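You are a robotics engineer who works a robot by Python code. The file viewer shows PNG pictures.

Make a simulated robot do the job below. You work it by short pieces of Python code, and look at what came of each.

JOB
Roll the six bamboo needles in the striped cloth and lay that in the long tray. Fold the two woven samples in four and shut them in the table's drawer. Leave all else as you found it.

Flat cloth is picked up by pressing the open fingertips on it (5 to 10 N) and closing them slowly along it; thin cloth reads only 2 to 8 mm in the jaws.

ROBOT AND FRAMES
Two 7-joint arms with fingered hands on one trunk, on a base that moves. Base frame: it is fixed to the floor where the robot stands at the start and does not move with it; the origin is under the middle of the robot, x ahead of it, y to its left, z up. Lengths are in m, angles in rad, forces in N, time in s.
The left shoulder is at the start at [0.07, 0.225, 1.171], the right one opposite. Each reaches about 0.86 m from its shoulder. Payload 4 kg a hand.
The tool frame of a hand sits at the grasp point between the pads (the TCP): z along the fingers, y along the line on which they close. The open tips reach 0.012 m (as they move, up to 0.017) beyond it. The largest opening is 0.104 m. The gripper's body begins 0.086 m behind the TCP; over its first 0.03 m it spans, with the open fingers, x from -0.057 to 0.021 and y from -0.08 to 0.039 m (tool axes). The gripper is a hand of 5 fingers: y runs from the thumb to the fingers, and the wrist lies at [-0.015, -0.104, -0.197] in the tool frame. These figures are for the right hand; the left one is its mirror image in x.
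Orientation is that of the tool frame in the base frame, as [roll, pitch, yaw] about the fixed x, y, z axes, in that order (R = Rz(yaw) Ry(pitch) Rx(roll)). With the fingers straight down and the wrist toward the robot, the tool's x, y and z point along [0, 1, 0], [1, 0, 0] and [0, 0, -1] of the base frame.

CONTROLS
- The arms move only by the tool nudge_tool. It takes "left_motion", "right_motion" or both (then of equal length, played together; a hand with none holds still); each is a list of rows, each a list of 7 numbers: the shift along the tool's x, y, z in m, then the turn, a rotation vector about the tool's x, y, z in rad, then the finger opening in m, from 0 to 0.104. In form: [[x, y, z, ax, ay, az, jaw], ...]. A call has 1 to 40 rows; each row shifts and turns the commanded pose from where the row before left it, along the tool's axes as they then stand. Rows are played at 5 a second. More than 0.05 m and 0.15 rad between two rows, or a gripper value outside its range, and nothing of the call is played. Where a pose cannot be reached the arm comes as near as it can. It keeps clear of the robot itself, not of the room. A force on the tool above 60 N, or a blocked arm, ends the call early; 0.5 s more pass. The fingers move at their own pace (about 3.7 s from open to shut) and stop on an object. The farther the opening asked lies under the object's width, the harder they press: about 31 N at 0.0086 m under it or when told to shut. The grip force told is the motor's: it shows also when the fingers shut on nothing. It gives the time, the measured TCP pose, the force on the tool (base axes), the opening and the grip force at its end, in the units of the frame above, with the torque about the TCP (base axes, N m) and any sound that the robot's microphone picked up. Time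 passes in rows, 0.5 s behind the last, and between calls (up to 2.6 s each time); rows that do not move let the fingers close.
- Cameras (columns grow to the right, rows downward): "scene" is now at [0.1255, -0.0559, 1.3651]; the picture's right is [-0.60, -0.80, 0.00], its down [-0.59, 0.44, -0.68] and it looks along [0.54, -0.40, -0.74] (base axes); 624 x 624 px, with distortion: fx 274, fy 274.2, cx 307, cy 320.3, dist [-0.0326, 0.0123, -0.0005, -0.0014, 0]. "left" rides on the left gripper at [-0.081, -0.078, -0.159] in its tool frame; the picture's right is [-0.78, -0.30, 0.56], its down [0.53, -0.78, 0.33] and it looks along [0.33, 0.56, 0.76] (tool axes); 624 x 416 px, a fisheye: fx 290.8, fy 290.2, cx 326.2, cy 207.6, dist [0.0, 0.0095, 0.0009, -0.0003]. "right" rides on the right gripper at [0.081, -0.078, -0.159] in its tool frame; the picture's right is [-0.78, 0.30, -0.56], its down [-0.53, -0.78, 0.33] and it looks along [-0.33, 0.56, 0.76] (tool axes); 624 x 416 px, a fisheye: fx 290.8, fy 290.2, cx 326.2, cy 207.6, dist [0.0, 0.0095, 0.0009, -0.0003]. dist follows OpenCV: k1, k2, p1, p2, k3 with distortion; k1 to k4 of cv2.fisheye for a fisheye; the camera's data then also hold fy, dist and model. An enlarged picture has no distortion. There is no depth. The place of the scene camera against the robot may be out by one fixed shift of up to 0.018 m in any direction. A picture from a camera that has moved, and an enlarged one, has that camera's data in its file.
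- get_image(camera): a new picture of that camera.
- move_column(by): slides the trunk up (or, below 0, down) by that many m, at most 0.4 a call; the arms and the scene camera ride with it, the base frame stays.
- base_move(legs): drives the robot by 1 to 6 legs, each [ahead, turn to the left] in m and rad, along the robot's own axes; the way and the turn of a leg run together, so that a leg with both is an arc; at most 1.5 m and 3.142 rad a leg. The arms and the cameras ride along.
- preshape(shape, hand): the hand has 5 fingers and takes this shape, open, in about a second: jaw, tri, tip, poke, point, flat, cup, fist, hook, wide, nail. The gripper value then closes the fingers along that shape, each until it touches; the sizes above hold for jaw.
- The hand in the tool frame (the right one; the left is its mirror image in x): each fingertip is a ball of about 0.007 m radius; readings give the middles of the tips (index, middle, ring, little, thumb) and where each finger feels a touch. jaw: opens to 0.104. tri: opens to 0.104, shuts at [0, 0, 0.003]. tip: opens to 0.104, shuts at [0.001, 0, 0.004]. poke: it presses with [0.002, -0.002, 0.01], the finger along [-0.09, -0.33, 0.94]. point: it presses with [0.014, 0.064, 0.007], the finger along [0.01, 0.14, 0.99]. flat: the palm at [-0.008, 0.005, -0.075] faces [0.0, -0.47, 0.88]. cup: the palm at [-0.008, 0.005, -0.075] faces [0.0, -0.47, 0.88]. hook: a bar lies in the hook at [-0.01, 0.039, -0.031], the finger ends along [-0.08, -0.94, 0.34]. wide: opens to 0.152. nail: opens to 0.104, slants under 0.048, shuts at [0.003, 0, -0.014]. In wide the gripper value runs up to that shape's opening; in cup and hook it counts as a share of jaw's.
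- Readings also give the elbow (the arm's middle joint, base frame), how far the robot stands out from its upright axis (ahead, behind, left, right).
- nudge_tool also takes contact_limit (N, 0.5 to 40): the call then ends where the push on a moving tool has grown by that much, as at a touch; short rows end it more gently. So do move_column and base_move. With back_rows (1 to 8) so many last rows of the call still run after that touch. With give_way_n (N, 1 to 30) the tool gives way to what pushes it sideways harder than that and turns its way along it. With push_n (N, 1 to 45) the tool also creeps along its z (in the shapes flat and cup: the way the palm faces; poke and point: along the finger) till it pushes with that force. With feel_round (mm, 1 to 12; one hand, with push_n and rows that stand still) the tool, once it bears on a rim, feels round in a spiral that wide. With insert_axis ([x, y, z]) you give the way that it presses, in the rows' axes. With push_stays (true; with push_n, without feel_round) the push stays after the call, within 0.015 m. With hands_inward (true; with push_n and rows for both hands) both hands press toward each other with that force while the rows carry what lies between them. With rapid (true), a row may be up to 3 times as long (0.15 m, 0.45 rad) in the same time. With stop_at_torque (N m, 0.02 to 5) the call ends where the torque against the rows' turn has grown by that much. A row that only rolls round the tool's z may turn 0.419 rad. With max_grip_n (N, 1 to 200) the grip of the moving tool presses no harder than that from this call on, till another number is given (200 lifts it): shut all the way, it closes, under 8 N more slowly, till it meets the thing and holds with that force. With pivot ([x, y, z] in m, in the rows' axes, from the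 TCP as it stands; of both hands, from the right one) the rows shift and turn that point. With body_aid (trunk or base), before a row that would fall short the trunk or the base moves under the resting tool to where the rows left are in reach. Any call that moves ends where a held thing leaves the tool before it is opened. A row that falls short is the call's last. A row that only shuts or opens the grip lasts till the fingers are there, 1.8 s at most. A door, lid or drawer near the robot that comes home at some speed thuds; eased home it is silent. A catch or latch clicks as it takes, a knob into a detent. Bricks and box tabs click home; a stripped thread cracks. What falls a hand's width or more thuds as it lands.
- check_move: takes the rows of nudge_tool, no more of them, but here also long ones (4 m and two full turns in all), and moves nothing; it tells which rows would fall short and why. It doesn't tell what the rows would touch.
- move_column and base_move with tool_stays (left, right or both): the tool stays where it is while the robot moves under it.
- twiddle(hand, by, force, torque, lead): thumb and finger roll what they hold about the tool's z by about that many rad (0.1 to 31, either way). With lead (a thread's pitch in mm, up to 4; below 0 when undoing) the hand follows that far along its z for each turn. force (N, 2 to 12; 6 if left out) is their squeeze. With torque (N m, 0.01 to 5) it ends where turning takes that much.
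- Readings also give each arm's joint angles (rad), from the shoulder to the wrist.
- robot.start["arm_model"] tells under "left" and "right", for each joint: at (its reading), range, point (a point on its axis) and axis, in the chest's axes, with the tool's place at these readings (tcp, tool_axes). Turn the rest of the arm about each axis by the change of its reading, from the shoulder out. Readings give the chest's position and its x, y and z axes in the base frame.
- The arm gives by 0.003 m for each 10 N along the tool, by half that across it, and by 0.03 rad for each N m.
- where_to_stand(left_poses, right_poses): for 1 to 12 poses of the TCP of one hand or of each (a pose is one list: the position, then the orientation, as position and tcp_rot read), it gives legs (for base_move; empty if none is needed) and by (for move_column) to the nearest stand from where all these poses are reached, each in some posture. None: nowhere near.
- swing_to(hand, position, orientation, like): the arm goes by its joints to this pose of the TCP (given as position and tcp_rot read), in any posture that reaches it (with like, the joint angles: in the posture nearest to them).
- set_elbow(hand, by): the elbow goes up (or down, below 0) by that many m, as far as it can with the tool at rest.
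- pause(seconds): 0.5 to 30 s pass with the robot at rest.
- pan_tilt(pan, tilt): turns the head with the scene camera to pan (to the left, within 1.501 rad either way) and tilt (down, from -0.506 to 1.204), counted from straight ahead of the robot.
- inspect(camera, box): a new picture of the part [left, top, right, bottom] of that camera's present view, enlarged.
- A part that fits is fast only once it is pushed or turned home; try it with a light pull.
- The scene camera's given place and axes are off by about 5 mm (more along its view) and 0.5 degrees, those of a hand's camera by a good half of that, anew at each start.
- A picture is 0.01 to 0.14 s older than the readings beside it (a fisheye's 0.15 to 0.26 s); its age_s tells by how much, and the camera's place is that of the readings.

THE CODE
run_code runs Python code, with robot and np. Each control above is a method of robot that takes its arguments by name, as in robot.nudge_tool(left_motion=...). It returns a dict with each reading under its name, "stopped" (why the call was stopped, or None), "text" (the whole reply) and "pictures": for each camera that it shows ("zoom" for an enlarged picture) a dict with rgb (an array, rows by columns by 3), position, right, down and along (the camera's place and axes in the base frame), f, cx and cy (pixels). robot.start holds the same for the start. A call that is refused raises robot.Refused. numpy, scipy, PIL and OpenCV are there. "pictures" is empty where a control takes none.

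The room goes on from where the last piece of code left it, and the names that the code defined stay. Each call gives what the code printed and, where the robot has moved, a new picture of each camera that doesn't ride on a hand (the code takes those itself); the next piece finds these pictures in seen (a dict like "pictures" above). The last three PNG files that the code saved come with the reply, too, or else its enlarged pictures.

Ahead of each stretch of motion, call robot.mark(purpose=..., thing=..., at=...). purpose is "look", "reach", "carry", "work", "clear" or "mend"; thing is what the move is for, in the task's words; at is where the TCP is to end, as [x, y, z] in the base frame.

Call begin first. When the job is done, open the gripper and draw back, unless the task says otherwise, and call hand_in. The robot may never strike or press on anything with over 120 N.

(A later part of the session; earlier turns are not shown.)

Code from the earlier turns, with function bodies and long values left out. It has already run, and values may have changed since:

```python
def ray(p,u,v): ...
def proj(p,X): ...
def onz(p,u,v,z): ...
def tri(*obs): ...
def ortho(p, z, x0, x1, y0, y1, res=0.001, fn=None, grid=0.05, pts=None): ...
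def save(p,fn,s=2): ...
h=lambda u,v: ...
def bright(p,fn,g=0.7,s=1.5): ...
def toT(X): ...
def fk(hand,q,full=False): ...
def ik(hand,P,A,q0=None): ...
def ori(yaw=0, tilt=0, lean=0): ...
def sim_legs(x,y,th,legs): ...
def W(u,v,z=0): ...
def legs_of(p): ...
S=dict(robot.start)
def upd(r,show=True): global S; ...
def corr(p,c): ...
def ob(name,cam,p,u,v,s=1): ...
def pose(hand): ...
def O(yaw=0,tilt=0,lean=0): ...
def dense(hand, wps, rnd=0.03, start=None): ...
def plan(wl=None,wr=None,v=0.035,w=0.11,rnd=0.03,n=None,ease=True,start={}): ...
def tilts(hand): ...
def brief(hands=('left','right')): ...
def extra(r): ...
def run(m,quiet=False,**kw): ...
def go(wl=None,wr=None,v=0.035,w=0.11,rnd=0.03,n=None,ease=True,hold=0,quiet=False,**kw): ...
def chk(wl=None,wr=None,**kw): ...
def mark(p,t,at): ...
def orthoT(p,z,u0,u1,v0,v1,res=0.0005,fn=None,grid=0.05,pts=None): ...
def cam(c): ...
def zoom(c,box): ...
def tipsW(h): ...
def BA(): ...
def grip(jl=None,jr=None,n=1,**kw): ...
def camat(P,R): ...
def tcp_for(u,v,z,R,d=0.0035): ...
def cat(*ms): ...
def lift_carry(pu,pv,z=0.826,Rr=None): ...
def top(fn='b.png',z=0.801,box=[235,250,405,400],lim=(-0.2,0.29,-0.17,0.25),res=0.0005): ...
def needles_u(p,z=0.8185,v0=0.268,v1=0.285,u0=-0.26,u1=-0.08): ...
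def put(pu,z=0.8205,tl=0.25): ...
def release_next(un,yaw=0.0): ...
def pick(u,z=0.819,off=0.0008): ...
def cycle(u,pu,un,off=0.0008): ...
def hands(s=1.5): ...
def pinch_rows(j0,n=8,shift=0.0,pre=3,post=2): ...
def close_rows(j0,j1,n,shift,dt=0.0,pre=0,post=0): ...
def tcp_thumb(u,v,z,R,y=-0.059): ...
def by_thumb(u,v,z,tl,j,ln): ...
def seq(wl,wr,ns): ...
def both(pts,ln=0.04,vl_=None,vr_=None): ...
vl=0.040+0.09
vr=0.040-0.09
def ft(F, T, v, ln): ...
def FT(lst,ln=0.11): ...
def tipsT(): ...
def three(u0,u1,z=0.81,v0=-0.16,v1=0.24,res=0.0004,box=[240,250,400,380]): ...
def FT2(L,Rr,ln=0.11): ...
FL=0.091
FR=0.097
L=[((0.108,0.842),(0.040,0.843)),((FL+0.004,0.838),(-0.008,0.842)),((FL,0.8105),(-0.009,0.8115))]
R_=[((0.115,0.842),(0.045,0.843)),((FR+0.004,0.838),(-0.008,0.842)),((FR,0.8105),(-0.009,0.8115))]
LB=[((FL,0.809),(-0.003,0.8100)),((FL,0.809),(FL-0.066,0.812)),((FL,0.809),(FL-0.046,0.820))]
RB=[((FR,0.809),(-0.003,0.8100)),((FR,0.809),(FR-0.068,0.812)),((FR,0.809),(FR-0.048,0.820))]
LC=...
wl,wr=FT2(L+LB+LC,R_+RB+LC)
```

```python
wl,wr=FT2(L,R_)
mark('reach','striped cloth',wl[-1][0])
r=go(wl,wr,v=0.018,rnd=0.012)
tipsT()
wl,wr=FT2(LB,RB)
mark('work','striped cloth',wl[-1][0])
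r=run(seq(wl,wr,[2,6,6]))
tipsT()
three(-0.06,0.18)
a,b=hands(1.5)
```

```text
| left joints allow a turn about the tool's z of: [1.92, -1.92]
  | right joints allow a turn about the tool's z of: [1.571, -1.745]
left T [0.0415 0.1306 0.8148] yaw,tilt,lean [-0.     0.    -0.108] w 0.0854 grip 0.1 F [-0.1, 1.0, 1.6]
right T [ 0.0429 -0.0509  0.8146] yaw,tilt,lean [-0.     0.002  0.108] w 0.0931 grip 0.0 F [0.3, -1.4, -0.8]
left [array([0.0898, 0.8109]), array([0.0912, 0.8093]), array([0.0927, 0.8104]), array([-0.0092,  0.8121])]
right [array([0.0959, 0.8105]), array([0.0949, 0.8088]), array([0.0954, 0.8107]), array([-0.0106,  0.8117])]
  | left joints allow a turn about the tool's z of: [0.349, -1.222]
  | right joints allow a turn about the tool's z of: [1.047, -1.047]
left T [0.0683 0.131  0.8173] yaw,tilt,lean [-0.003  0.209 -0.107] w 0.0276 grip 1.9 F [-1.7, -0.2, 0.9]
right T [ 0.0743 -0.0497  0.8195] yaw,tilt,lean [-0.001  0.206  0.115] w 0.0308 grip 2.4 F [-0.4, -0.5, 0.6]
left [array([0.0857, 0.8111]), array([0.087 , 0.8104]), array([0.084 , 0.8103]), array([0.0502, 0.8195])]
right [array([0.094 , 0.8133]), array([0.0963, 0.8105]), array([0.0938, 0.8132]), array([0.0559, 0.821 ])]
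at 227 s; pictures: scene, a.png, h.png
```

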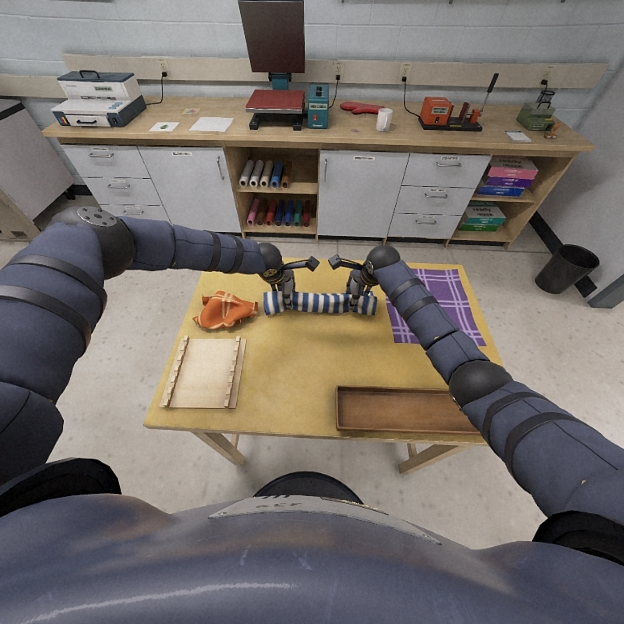

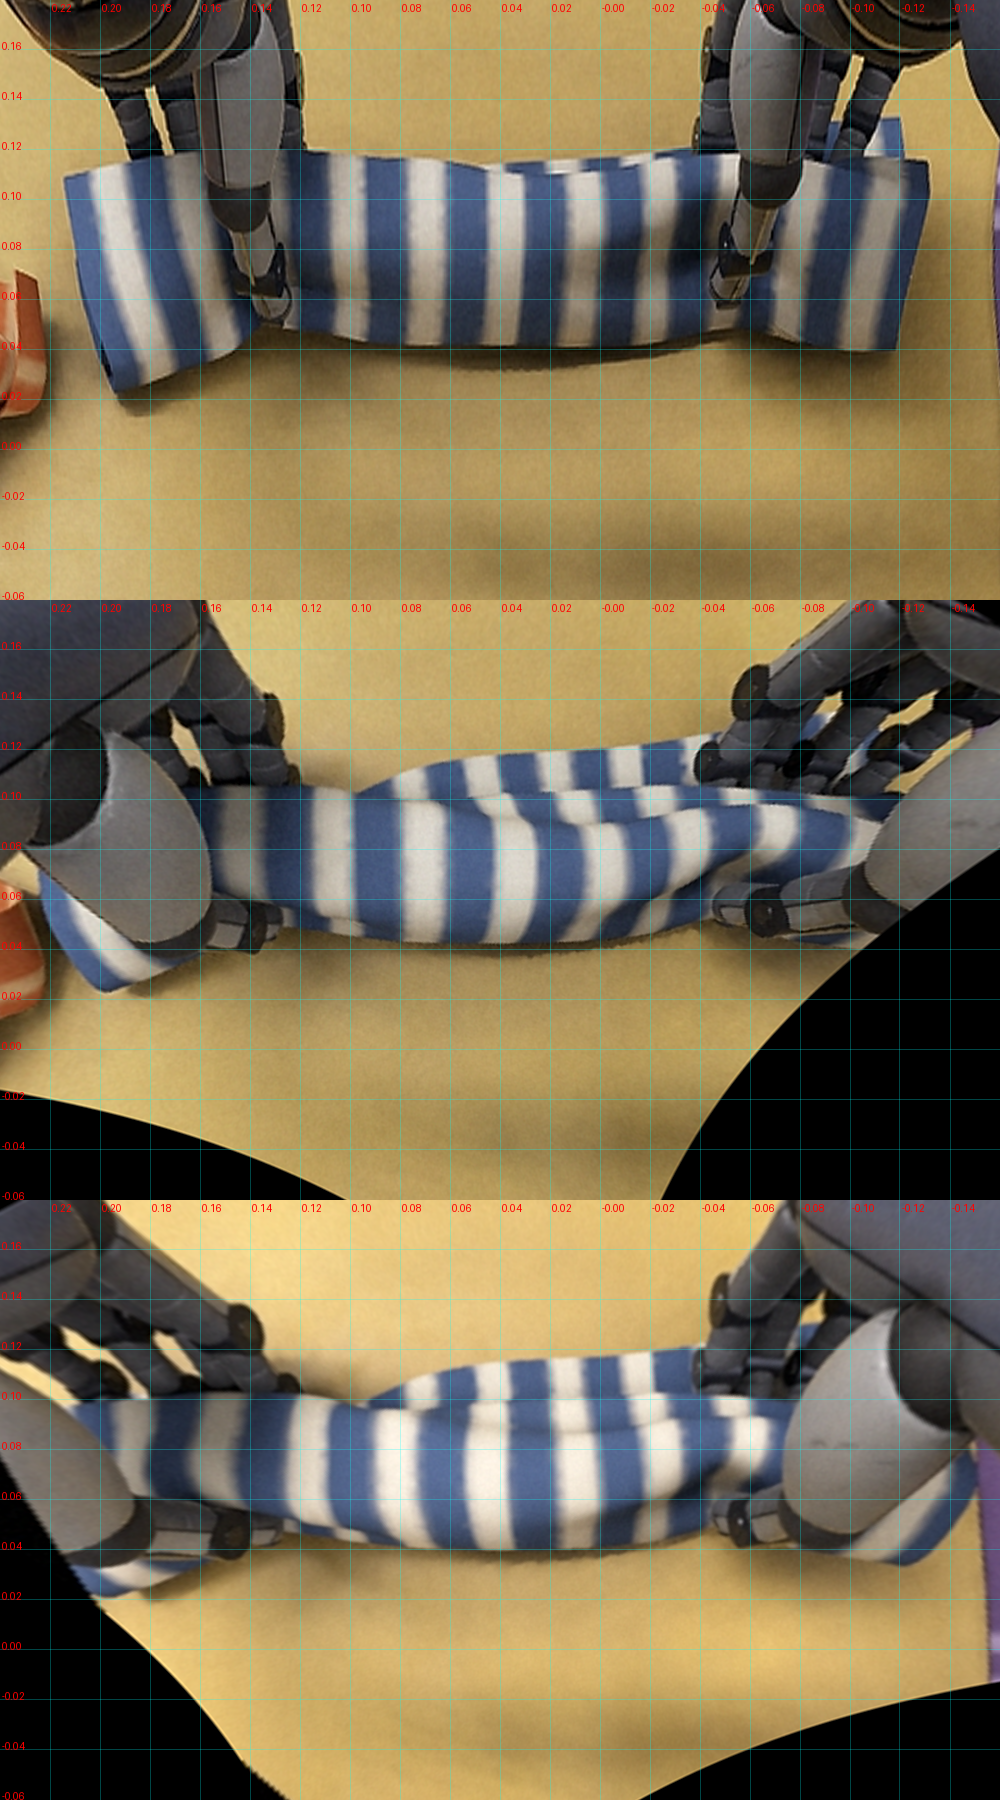

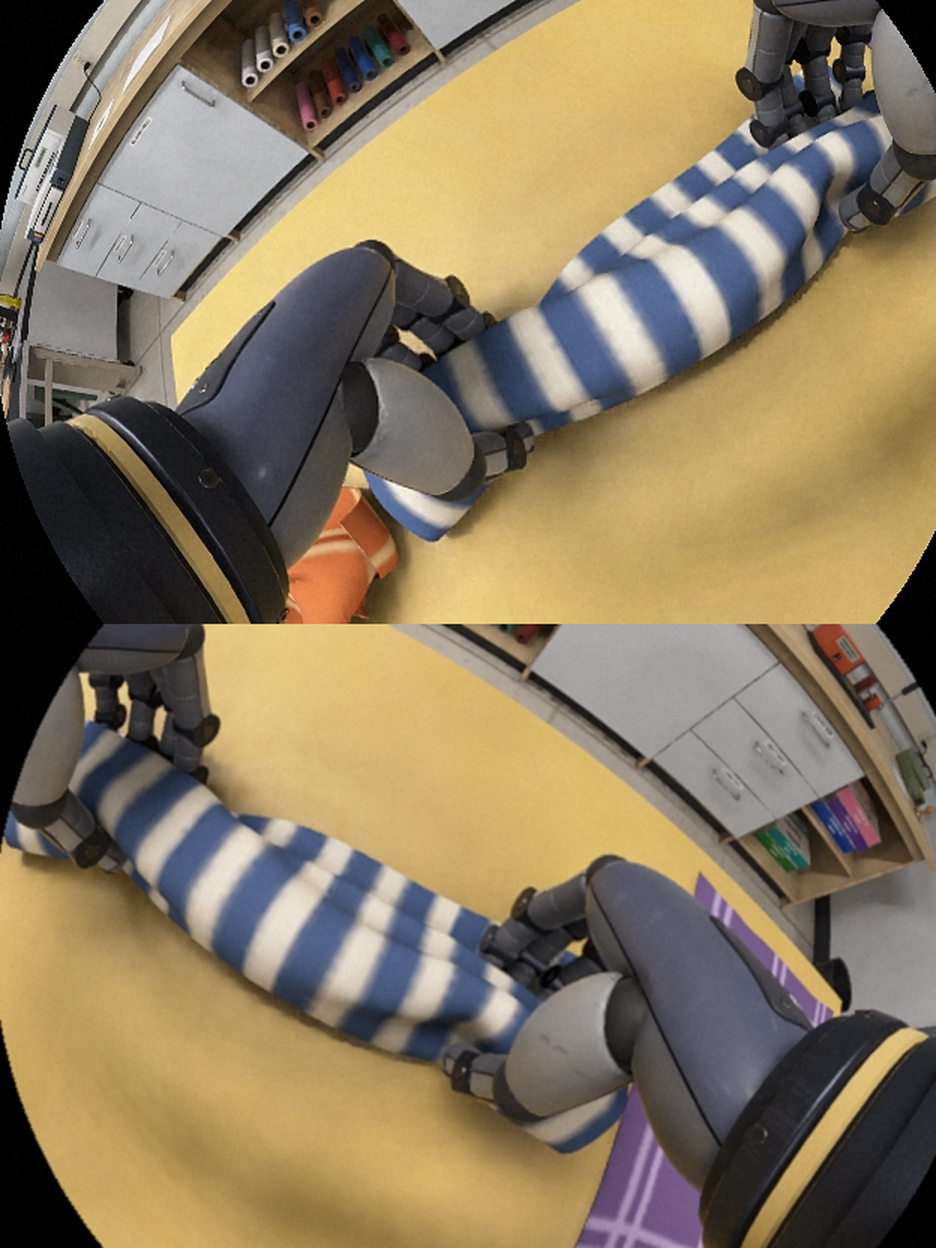

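```python
LC=[((0.106,0.814),(0.053,0.823)),((0.128,0.826),(0.067,0.827)),((0.152,0.834),(0.090,0.829)),((0.176,0.836),(0.114,0.826))]
RC=[((0.113,0.815),(0.059,0.823)),((0.135,0.826),(0.074,0.827)),((0.161,0.834),(0.099,0.829)),((0.187,0.836),(0.125,0.826))]
wl,wr=FT2(LC,RC)
print(chk(wl,wr))
mark('work','striped cloth',wl[-1][0])
r=run(seq(wl,wr,[4,4,4,4]))
tipsT()
three(-0.02,0.22)
a,b=hands(1.5)
```

```text
every row is in reach
left fingertips at the last pose, as now bent (base frame): [[0.915, -0.27, 0.834], [0.917, -0.253, 0.832], [0.915, -0.235, 0.833], [0.917, -0.22, 0.844], [0.878, -0.258, 0.828]]
right fingertips at the last pose, as now bent (base frame): [[0.898, -0.438, 0.833], [0.896, -0.455, 0.833], [0.888, -0.471, 0.832], [0.884, -0.487, 0.844], [0.856, -0.436, 0.826]]
None
  | left joints allow a turn about the tool's z of: [1.396, -1.222]
  | right joints allow a turn about the tool's z of: [1.047, -1.047]
left T [0.1446 0.1302 0.8348] yaw,tilt,lean [ 0.003 -0.174 -0.115] w 0.0462 grip 0.1 F [-1.0, 0.3, 1.0]
right T [ 0.1552 -0.0506  0.8328] yaw,tilt,lean [-0.001 -0.178  0.101] w 0.0479 grip 0.0 F [-0.6, 0.1, -1.0]
left [array([0.1748, 0.8363]), array([0.1755, 0.8349]), array([0.1756, 0.8366]), array([0.1128, 0.8255])]
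right [array([0.1858, 0.8346]), array([0.1854, 0.8324]), array([0.1858, 0.834 ]), array([0.1239, 0.8238])]
at 231 s; pictures: scene, a.png, h.png
```

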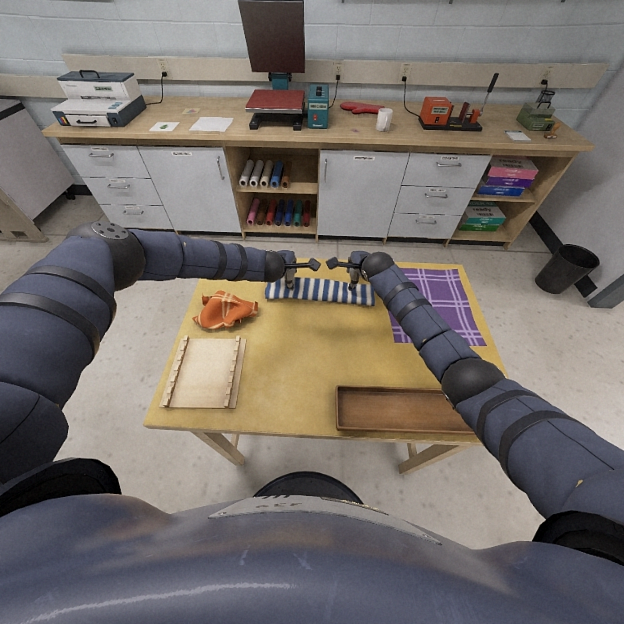

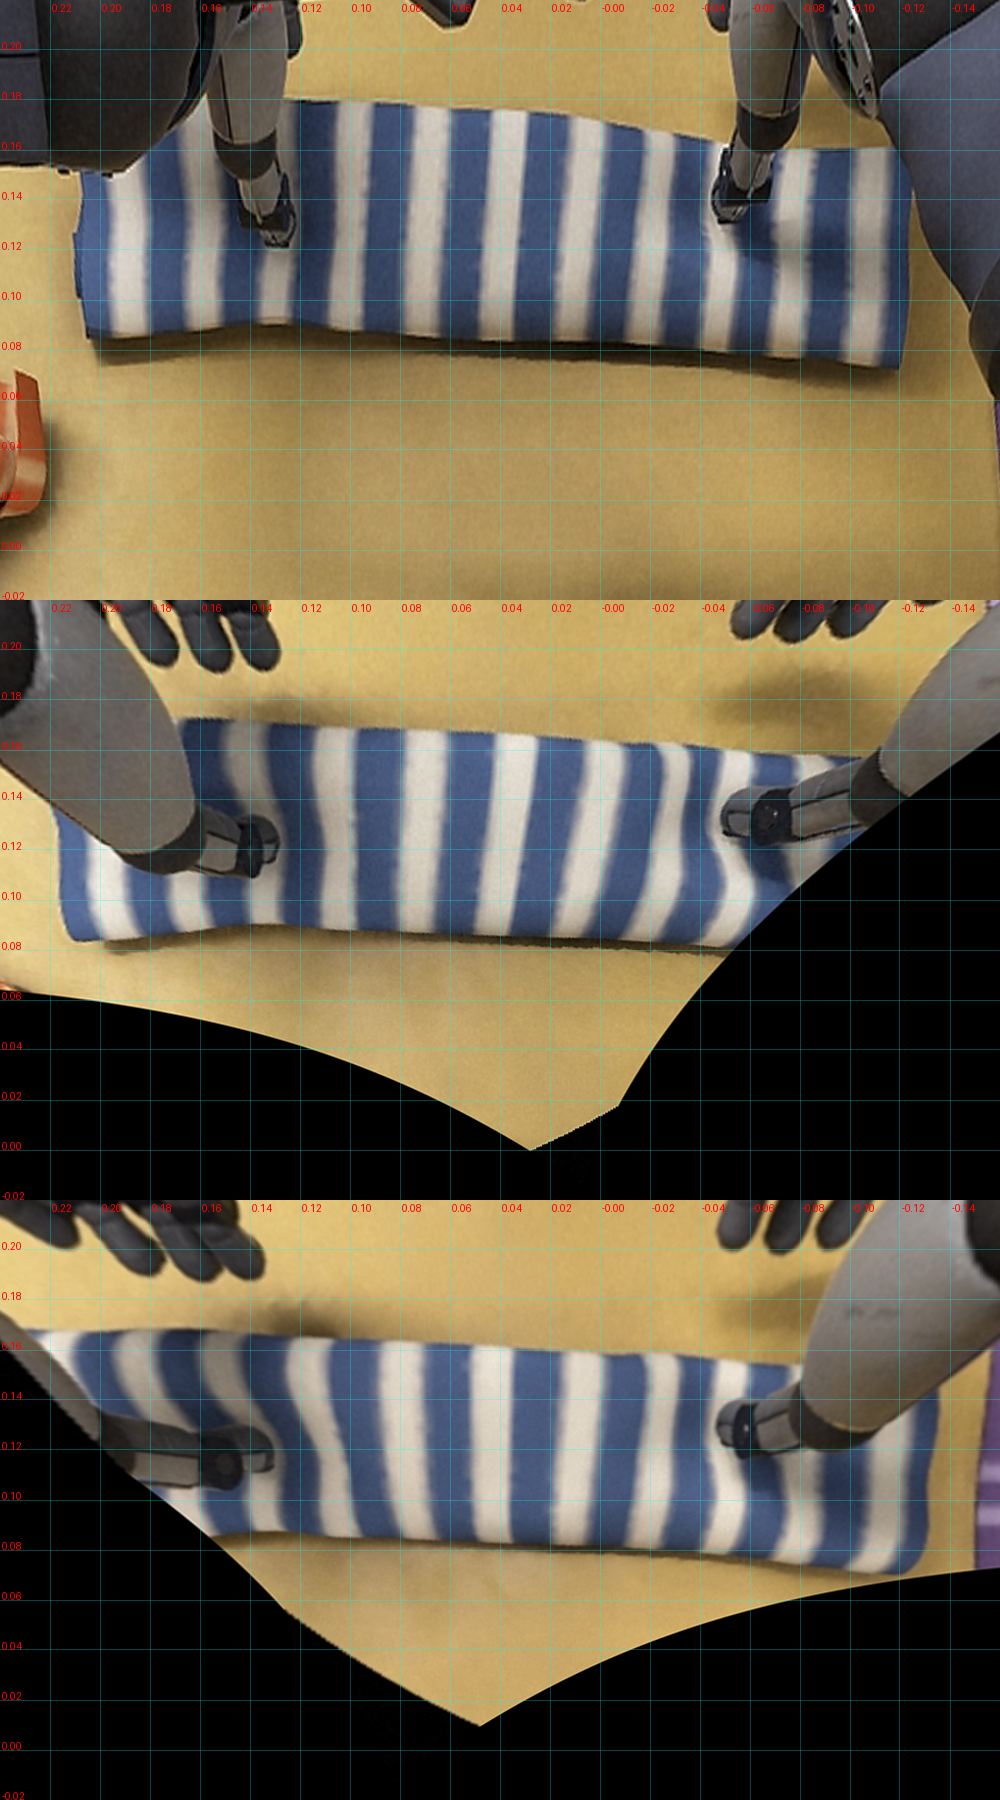

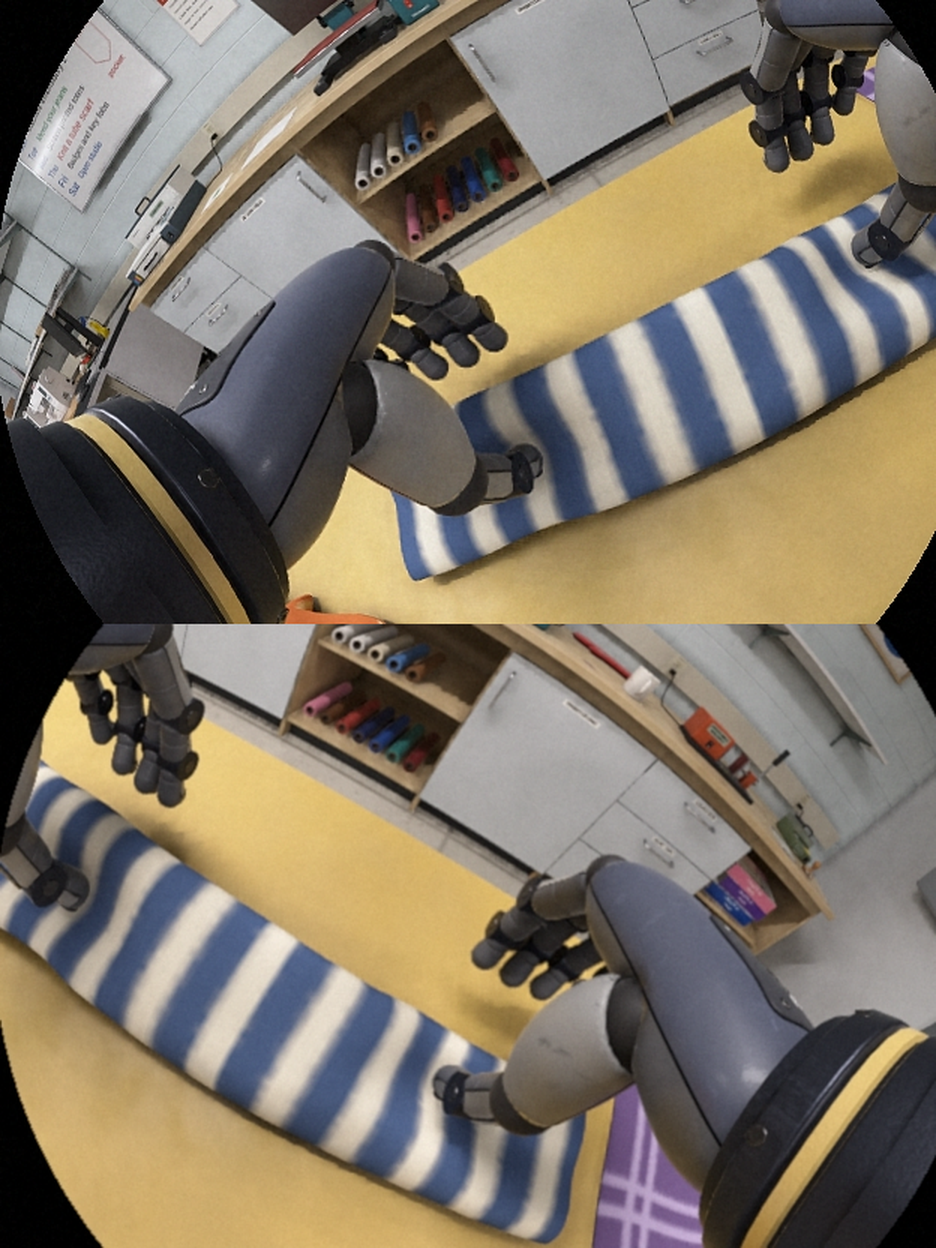

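```python
L=[((0.178,0.846),(0.105,0.843)),((0.182,0.838),(0.075,0.842)),((0.179,0.8105),(0.075,0.8105))]
R_=[((0.180,0.846),(0.112,0.843)),((0.171,0.838),(0.065,0.842)),((0.167,0.8105),(0.065,0.8105))]
LB=[((0.170,0.8095),(0.090,0.8095)),((0.160,0.8095),(0.117,0.8095))]
RB=[((0.162,0.8095),(0.085,0.8095)),((0.157,0.8095),(0.114,0.8095))]
wl,wr=FT2(L+LB,R_+RB)
print(chk(wl,wr))
dv=-0.2545
wl2=wl+[(W(0.12,vl,0.89),O(0,0,-0.11),0.028),(W(-0.229,vl+dv,0.89),O(0,0,-0.11),0.028),(W(-0.229,vl+dv,0.82),O(0,0,-0.11),0.028)]
wr2=wr+[(W(0.12,vr,0.89),O(0,0,0.11),0.028),(W(-0.229,vr+dv,0.89),O(0,0,0.11),0.028),(W(-0.229,vr+dv,0.82),O(0,0,0.11),0.028)]
print(chk(wl2,wr2))
print(S['stands out'], S['robot x, y, heading'],S['trunk travel left (down, up)'])
```

```text
every row is in reach
left fingertips at the last pose, as now bent (base frame): [[0.92, -0.271, 0.81], [0.924, -0.254, 0.808], [0.928, -0.237, 0.81], [0.931, -0.222, 0.82], [0.86, -0.254, 0.809]]
right fingertips at the last pose, as now bent (base frame): [[0.887, -0.436, 0.81], [0.884, -0.453, 0.808], [0.881, -0.47, 0.809], [0.88, -0.486, 0.821], [0.825, -0.431, 0.809]]
None
every row is in reach
left fingertips at the last pose, as now bent (base frame): [[0.513, -0.456, 0.816], [0.517, -0.44, 0.814], [0.521, -0.423, 0.816], [0.525, -0.407, 0.827], [0.453, -0.439, 0.816]]
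right fingertips at the last pose, as now bent (base frame): [[0.483, -0.621, 0.816], [0.48, -0.638, 0.814], [0.478, -0.655, 0.815], [0.477, -0.671, 0.826], [0.421, -0.616, 0.816]]
None
[0.79, 0.27, 0.4, 0.32] [0.1856, -0.2076, -0.22] [-0.745, 0.195]
at 231 s; pictures: scene
```

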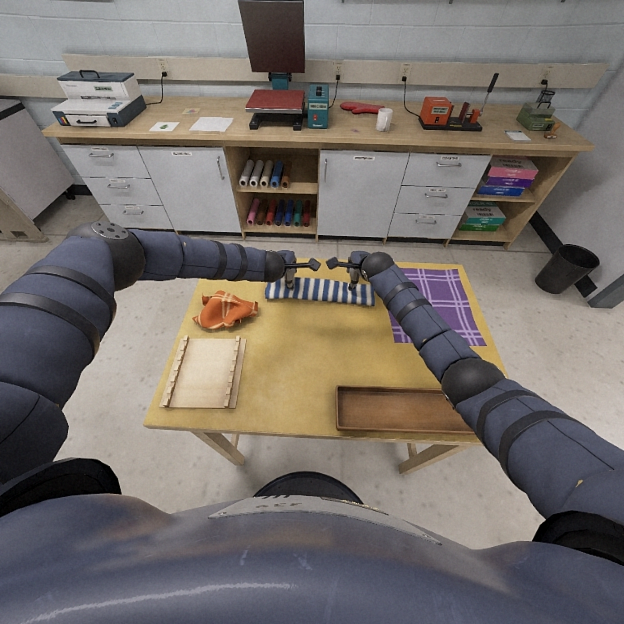

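```python
wl,wr=FT2(L,R_)
mark('reach','striped cloth',wl[-1][0])
r=go(wl,wr,v=0.018,rnd=0.012)
tipsT()
LB=[((0.173,0.8092),(0.088,0.8092)),((0.163,0.8092),(0.123,0.8095))]
RB=[((0.164,0.8092),(0.081,0.8092)),((0.160,0.8092),(0.120,0.8095))]
wl,wr=FT2(LB,RB)
m=seq(wl,wr,[3,8])
for k in m: m[k]+=[[0,0,0,0,0,0,m[k][-1][6]]]*2
r=run(m,max_grip_n=8)
tipsT()
three(0.0,0.24)
a,b=hands(1.5)
```

```text
| left_touch: [-, [0.0152, 0.0526, 0.0121], -, -, -]
  | left joints allow a turn about the tool's z of: [0.349, -1.047]
  | right joints allow a turn about the tool's z of: [1.047, -1.047]
left T [0.1271 0.1299 0.8132] yaw,tilt,lean [ 0.005 -0.009 -0.11 ] w 0.0917 grip 0.1 F [-0.4, 0.0, 1.5]
right T [ 0.1153 -0.0505  0.8136] yaw,tilt,lean [ 0.003 -0.007  0.113] w 0.0878 grip 0.0 F [-0.5, -0.3, 0.1]
left [array([0.1795, 0.8099]), array([0.1788, 0.8083]), array([0.1792, 0.8105]), array([0.0746, 0.81  ])]
right [array([0.1667, 0.8114]), array([0.1671, 0.8085]), array([0.166 , 0.8108]), array([0.0633, 0.8099])]
STOPPED: stopped in row 7 (left hand): the held thing left the tool; the commanded pose is now the measured one
  | left_touch: [-, [0.0147, 0.0358, 0.0128], -, -, -]
  | left joints allow a turn about the tool's z of: [0.175, -1.047]
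  | right joints allow a turn about the tool's z of: [0.873, -0.873]
  | stopped in row 7 (left hand): the held thing left the tool; the commanded pose is now the measured one
left T [0.1361 0.131  0.8129] yaw,tilt,lean [-0.005 -0.018 -0.108] w 0.0528 grip 7.6 F [-0.4, -1.0, 0.4]
right T [ 0.1314 -0.0507  0.8131] yaw,tilt,lean [ 0.002 -0.014  0.113] w 0.0511 grip 2.7 F [0.7, -0.5, -0.6]
left [array([0.1701, 0.8101]), array([0.1732, 0.8088]), array([0.1711, 0.8105]), array([0.1063, 0.8096])]
right [array([0.163 , 0.8102]), array([0.1623, 0.8079]), array([0.163 , 0.8106]), array([0.0962, 0.8091])]
at 238 s; pictures: scene, a.png, h.png
```

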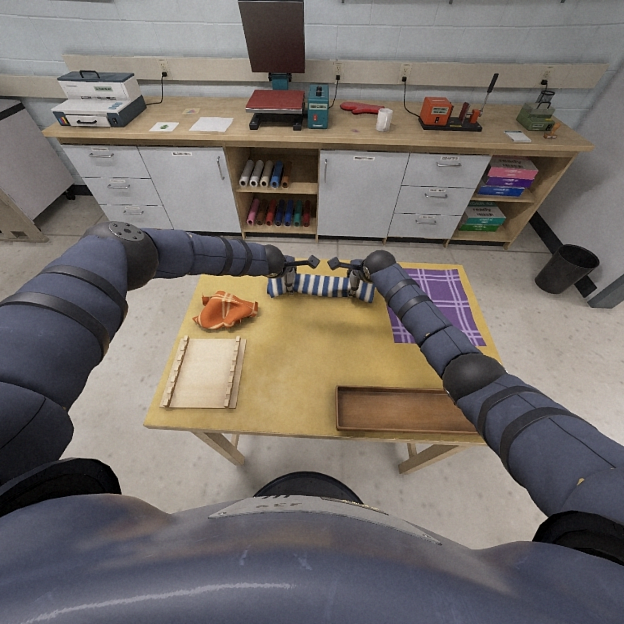

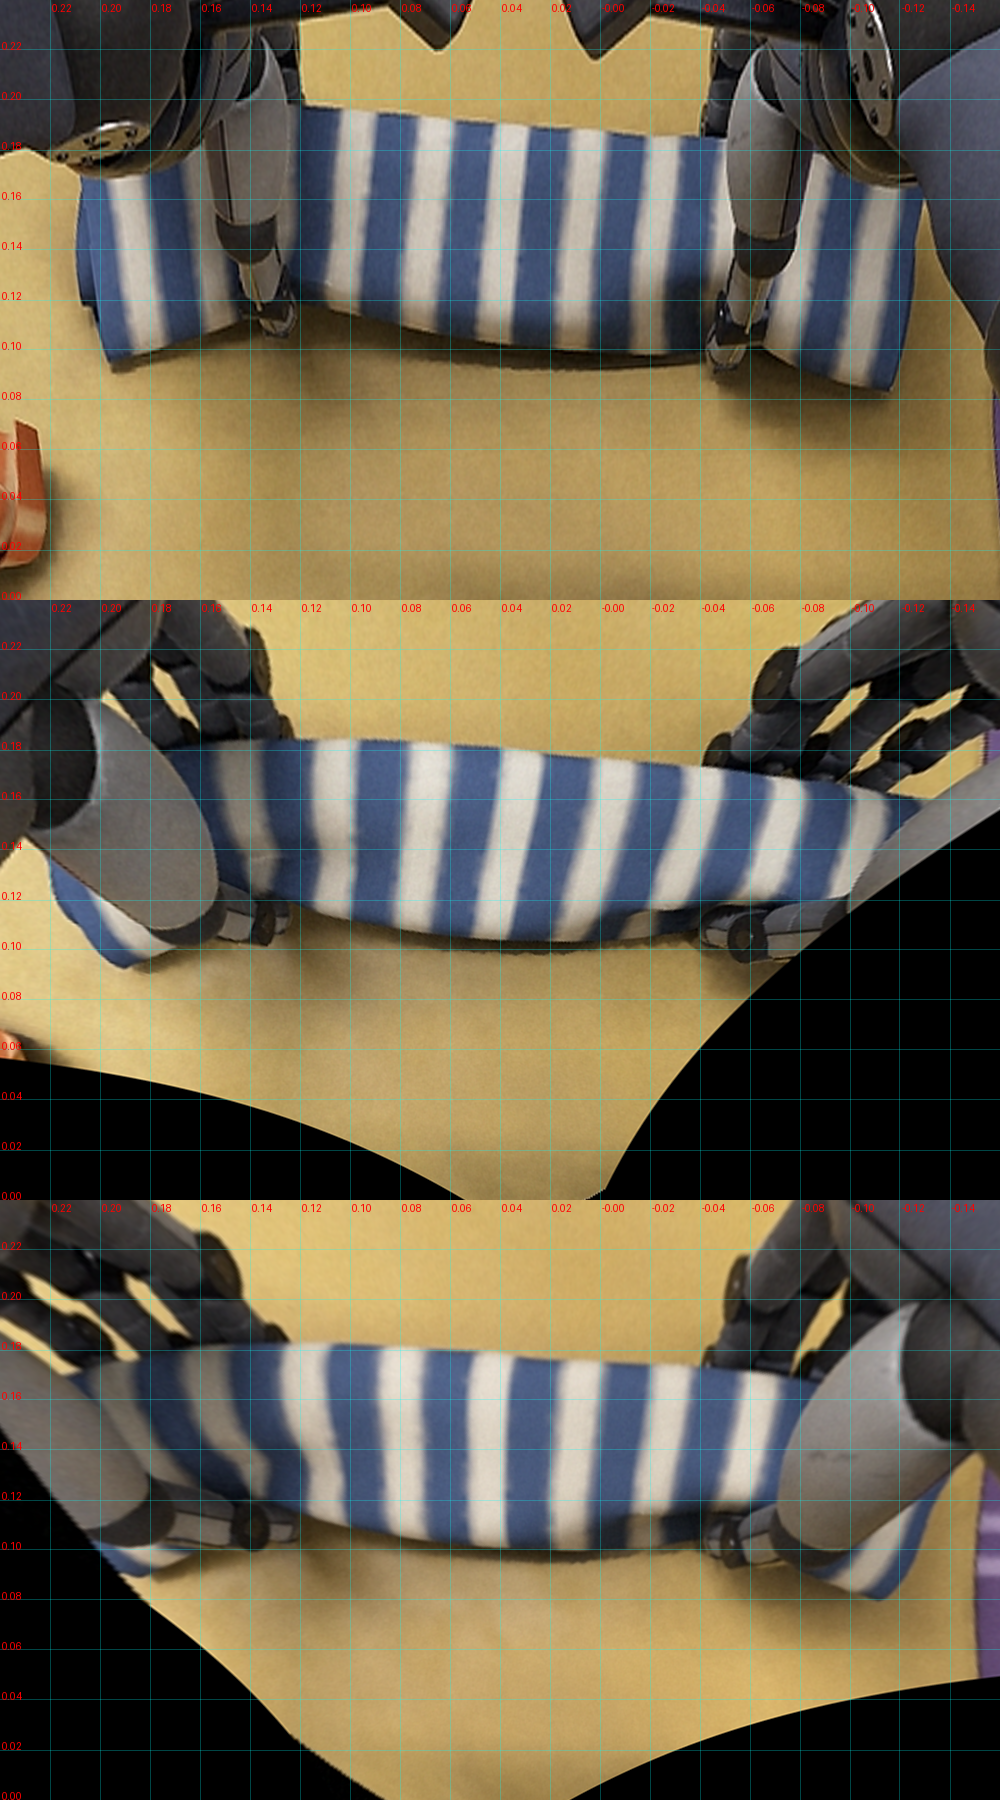

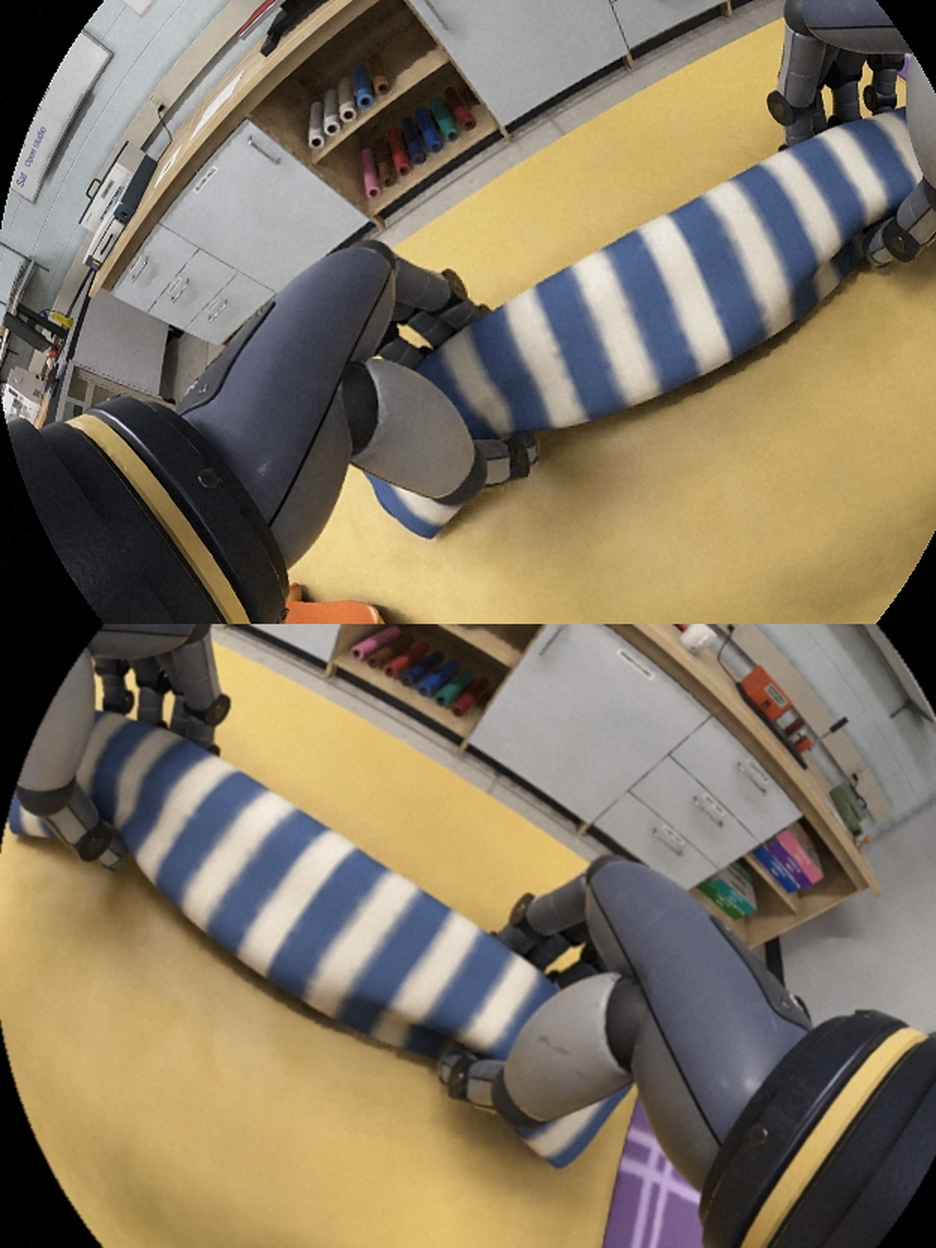

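```python
LB=[((0.162,0.8098),(0.124,0.8098))]
RB=[((0.158,0.8095),(0.120,0.8095))]
wl,wr=FT2(LB,RB)
m=seq(wl,wr,[5])
for k in m: m[k]+=[[0,0,0,0,0,0,m[k][-1][6]]]*3
r=run(m,max_grip_n=8)
tipsT()
three(0.0,0.24)
a,b=hands(1.5)
```

```text
| left_mean force: [-0.96, 0.16, 2.46]
  | left_touch: [-, -, -, -, [-0.0001, -0.0105, 0.0029]]
  | right_mean force: [-0.71, 0.13, 0.06]
  | right_touch: [-, [-0.011, 0.0132, 0.0071], -, -, -]
  | left joints allow a turn about the tool's z of: [0.175, -1.047]
  | right joints allow a turn about the tool's z of: [0.873, -0.873]
left T [0.1428 0.1308 0.814 ] yaw,tilt,lean [-0.004 -0.027 -0.108] w 0.0238 grip 4.6 F [-0.9, 0.1, 2.9]
right T [ 0.1385 -0.05    0.8134] yaw,tilt,lean [ 0.005 -0.023  0.113] w 0.0234 grip 0.1 F [-0.7, 0.1, 0.0]
left [array([0.1596, 0.8118]), array([0.1616, 0.8109]), array([0.1577, 0.8099]), array([0.1262, 0.8116])]
right [array([0.1571, 0.8108]), array([0.1576, 0.8081]), array([0.1574, 0.811 ]), array([0.1186, 0.8099])]
at 241 s; pictures: scene, a.png, h.png
```

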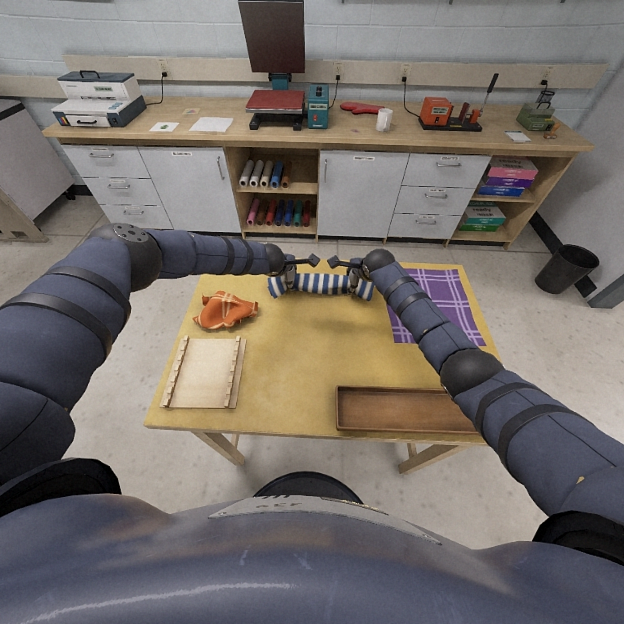

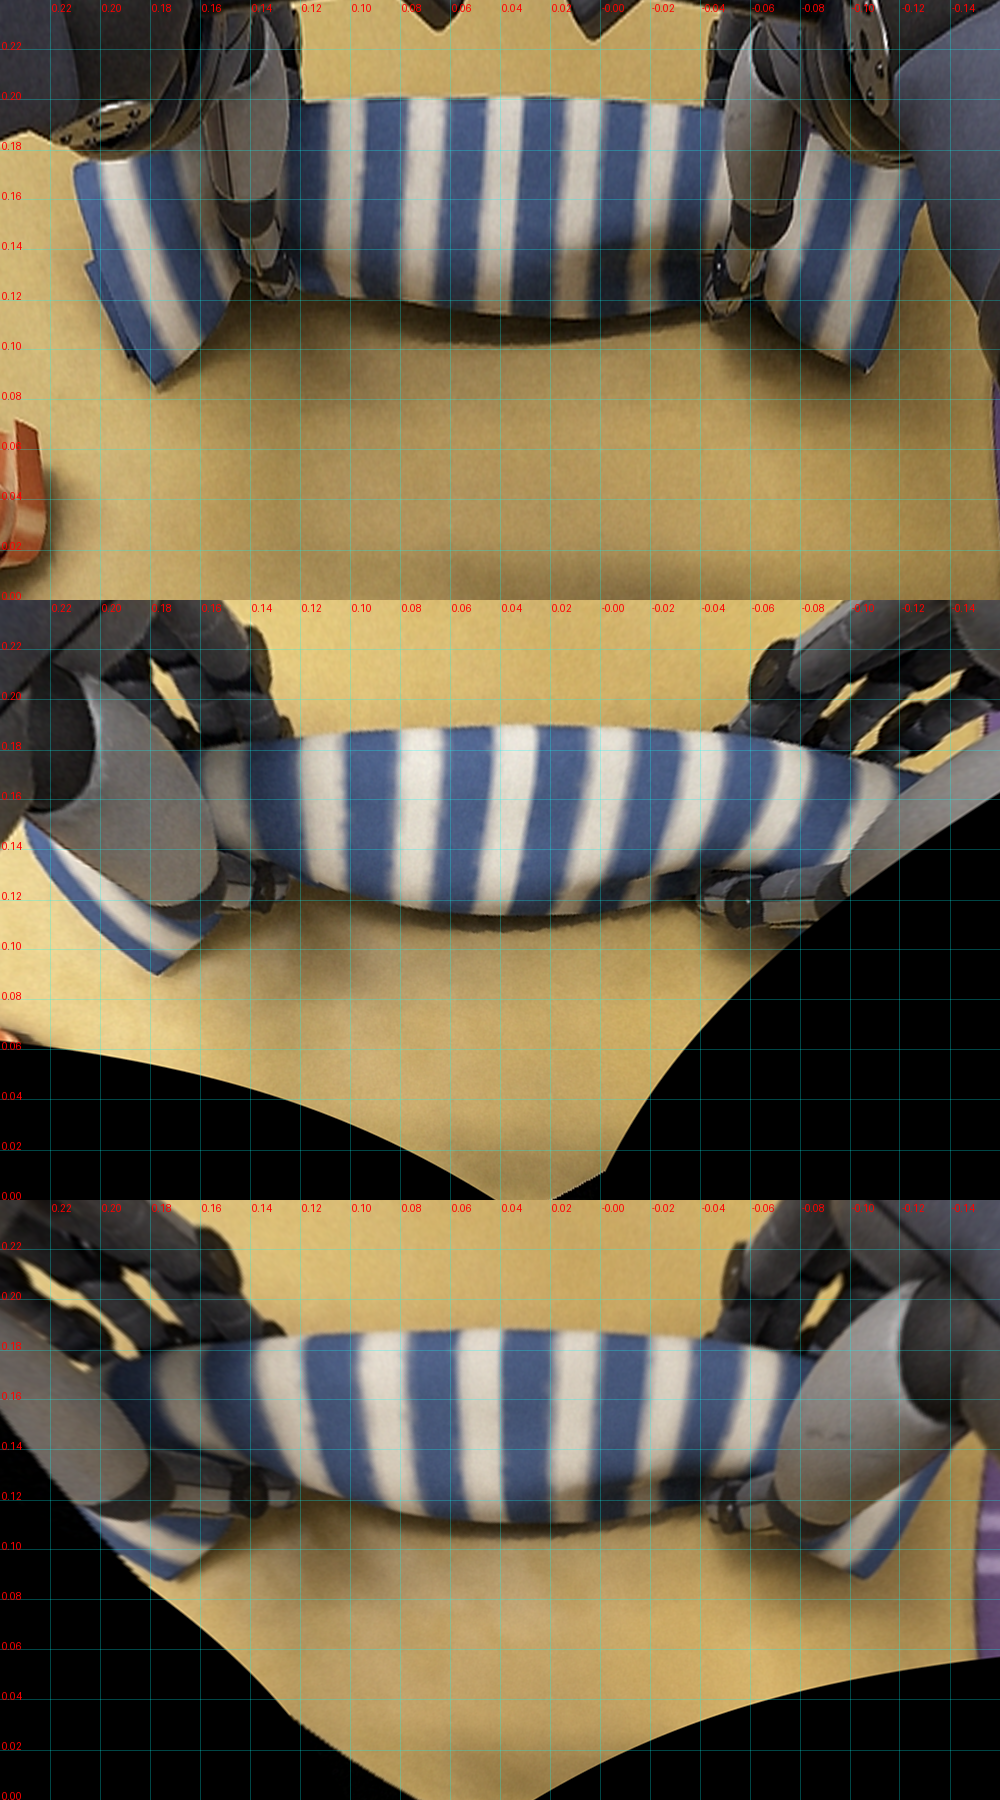

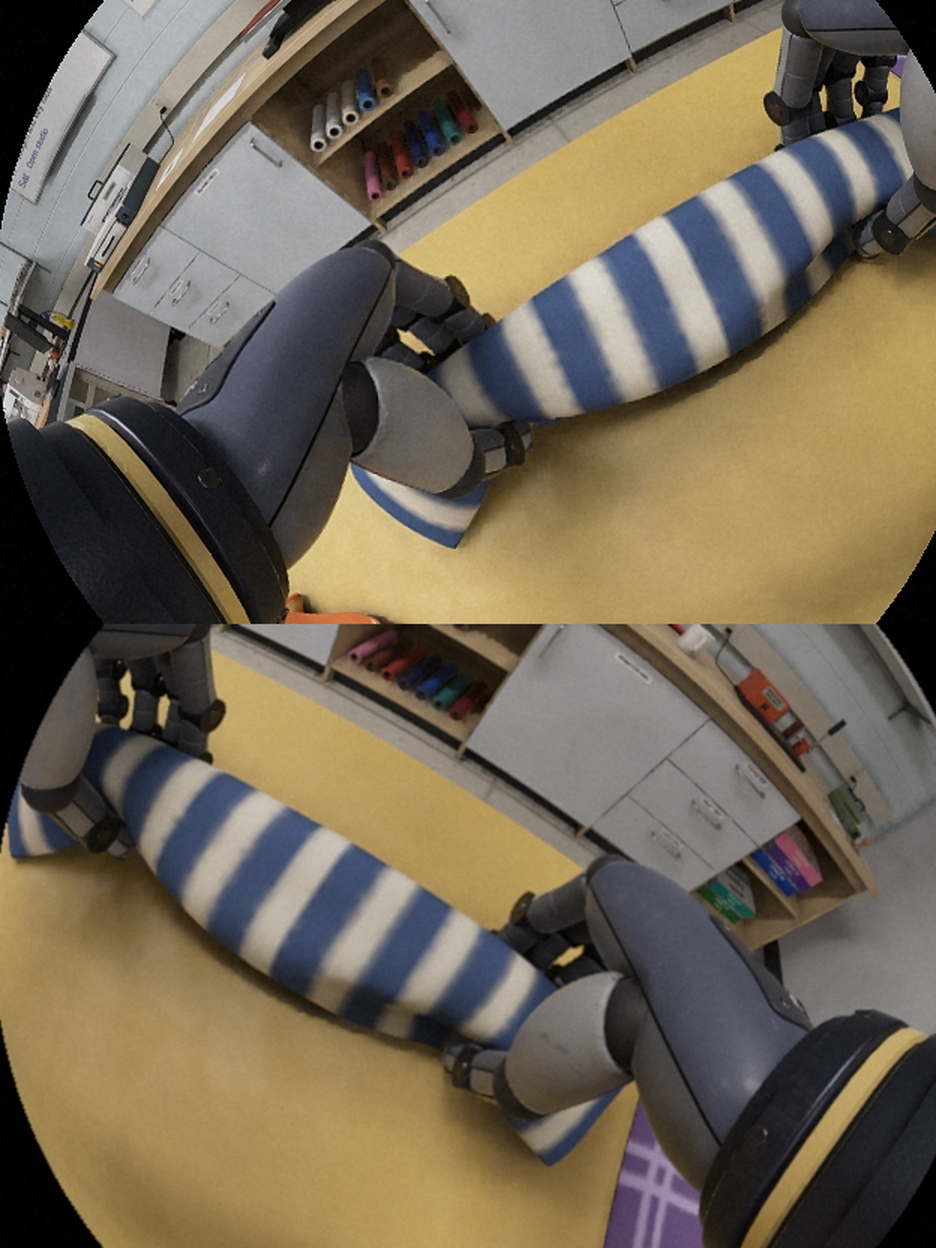

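```python
mark('carry','striped cloth with the needles',W(-0.225,vl+dv,0.83))
r=grip(0.018,0.014,n=3,max_grip_n=8)
wl=[(W(0.141,vl,0.835),O(0,-0.02,-0.11),0.018),(W(0.10,vl-0.025,0.875),O(0,-0.0,-0.11),0.018)]
wr=[(W(0.139,vr,0.835),O(0,-0.02,0.11),0.014),(W(0.10,vr-0.025,0.875),O(0,-0.0,0.11),0.014)]
r=go(wl,wr,v=0.012,rnd=0.015)
tipsT()
a,b=hands(1.5)
save(zoom('scene',[240,230,420,350]),'z.png',1.5)
```

```text
| left_mean force: [-0.19, -0.22, 1.59]
  | right_mean force: [-0.48, 0.02, 1.38]
  | right_touch: [[0.0058, 0.0078, 0.0042], -, -, -, [0.0004, -0.011, 0.0077]]
  | left joints allow a turn about the tool's z of: [0.175, -1.047]
  | right joints allow a turn about the tool's z of: [0.873, -0.873]
left T [0.1424 0.1307 0.8136] yaw,tilt,lean [-0.004 -0.027 -0.108] w 0.0178 grip 1.2 F [0.1, -0.9, 0.3]
right T [ 0.1388 -0.05    0.8142] yaw,tilt,lean [ 0.005 -0.023  0.113] w 0.0164 grip 8.4 F [-0.7, 0.0, 1.8]
  | right_touch: [[0.0064, 0.0064, 0.0055], [-0.0114, 0.006, 0.0057], [-0.0274, 0.0053, 0.001], -, [-0.0004, -0.0114, 0.0091]]
  | left joints allow a turn about the tool's z of: [0.524, -1.396]
  | right joints allow a turn about the tool's z of: [1.396, -1.396]
left T [0.1009 0.1044 0.8749] yaw,tilt,lean [ 0.009 -0.004 -0.11 ] w 0.0133 grip 0.6 F [0.7, 0.7, -0.9]
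right T [ 0.0996 -0.0755  0.8734] yaw,tilt,lean [-0.002 -0.007  0.112] w 0.0109 grip 0.2 F [-0.4, -0.3, -1.2]
left [array([0.1148, 0.8718]), array([0.1135, 0.8696]), array([0.1094, 0.8712]), array([0.0854, 0.8723])]
right [array([0.1125, 0.8693]), array([0.1119, 0.8678]), array([0.1109, 0.8693]), array([0.0834, 0.869 ])]
at 245 s; pictures: scene, h.png, z.png
```

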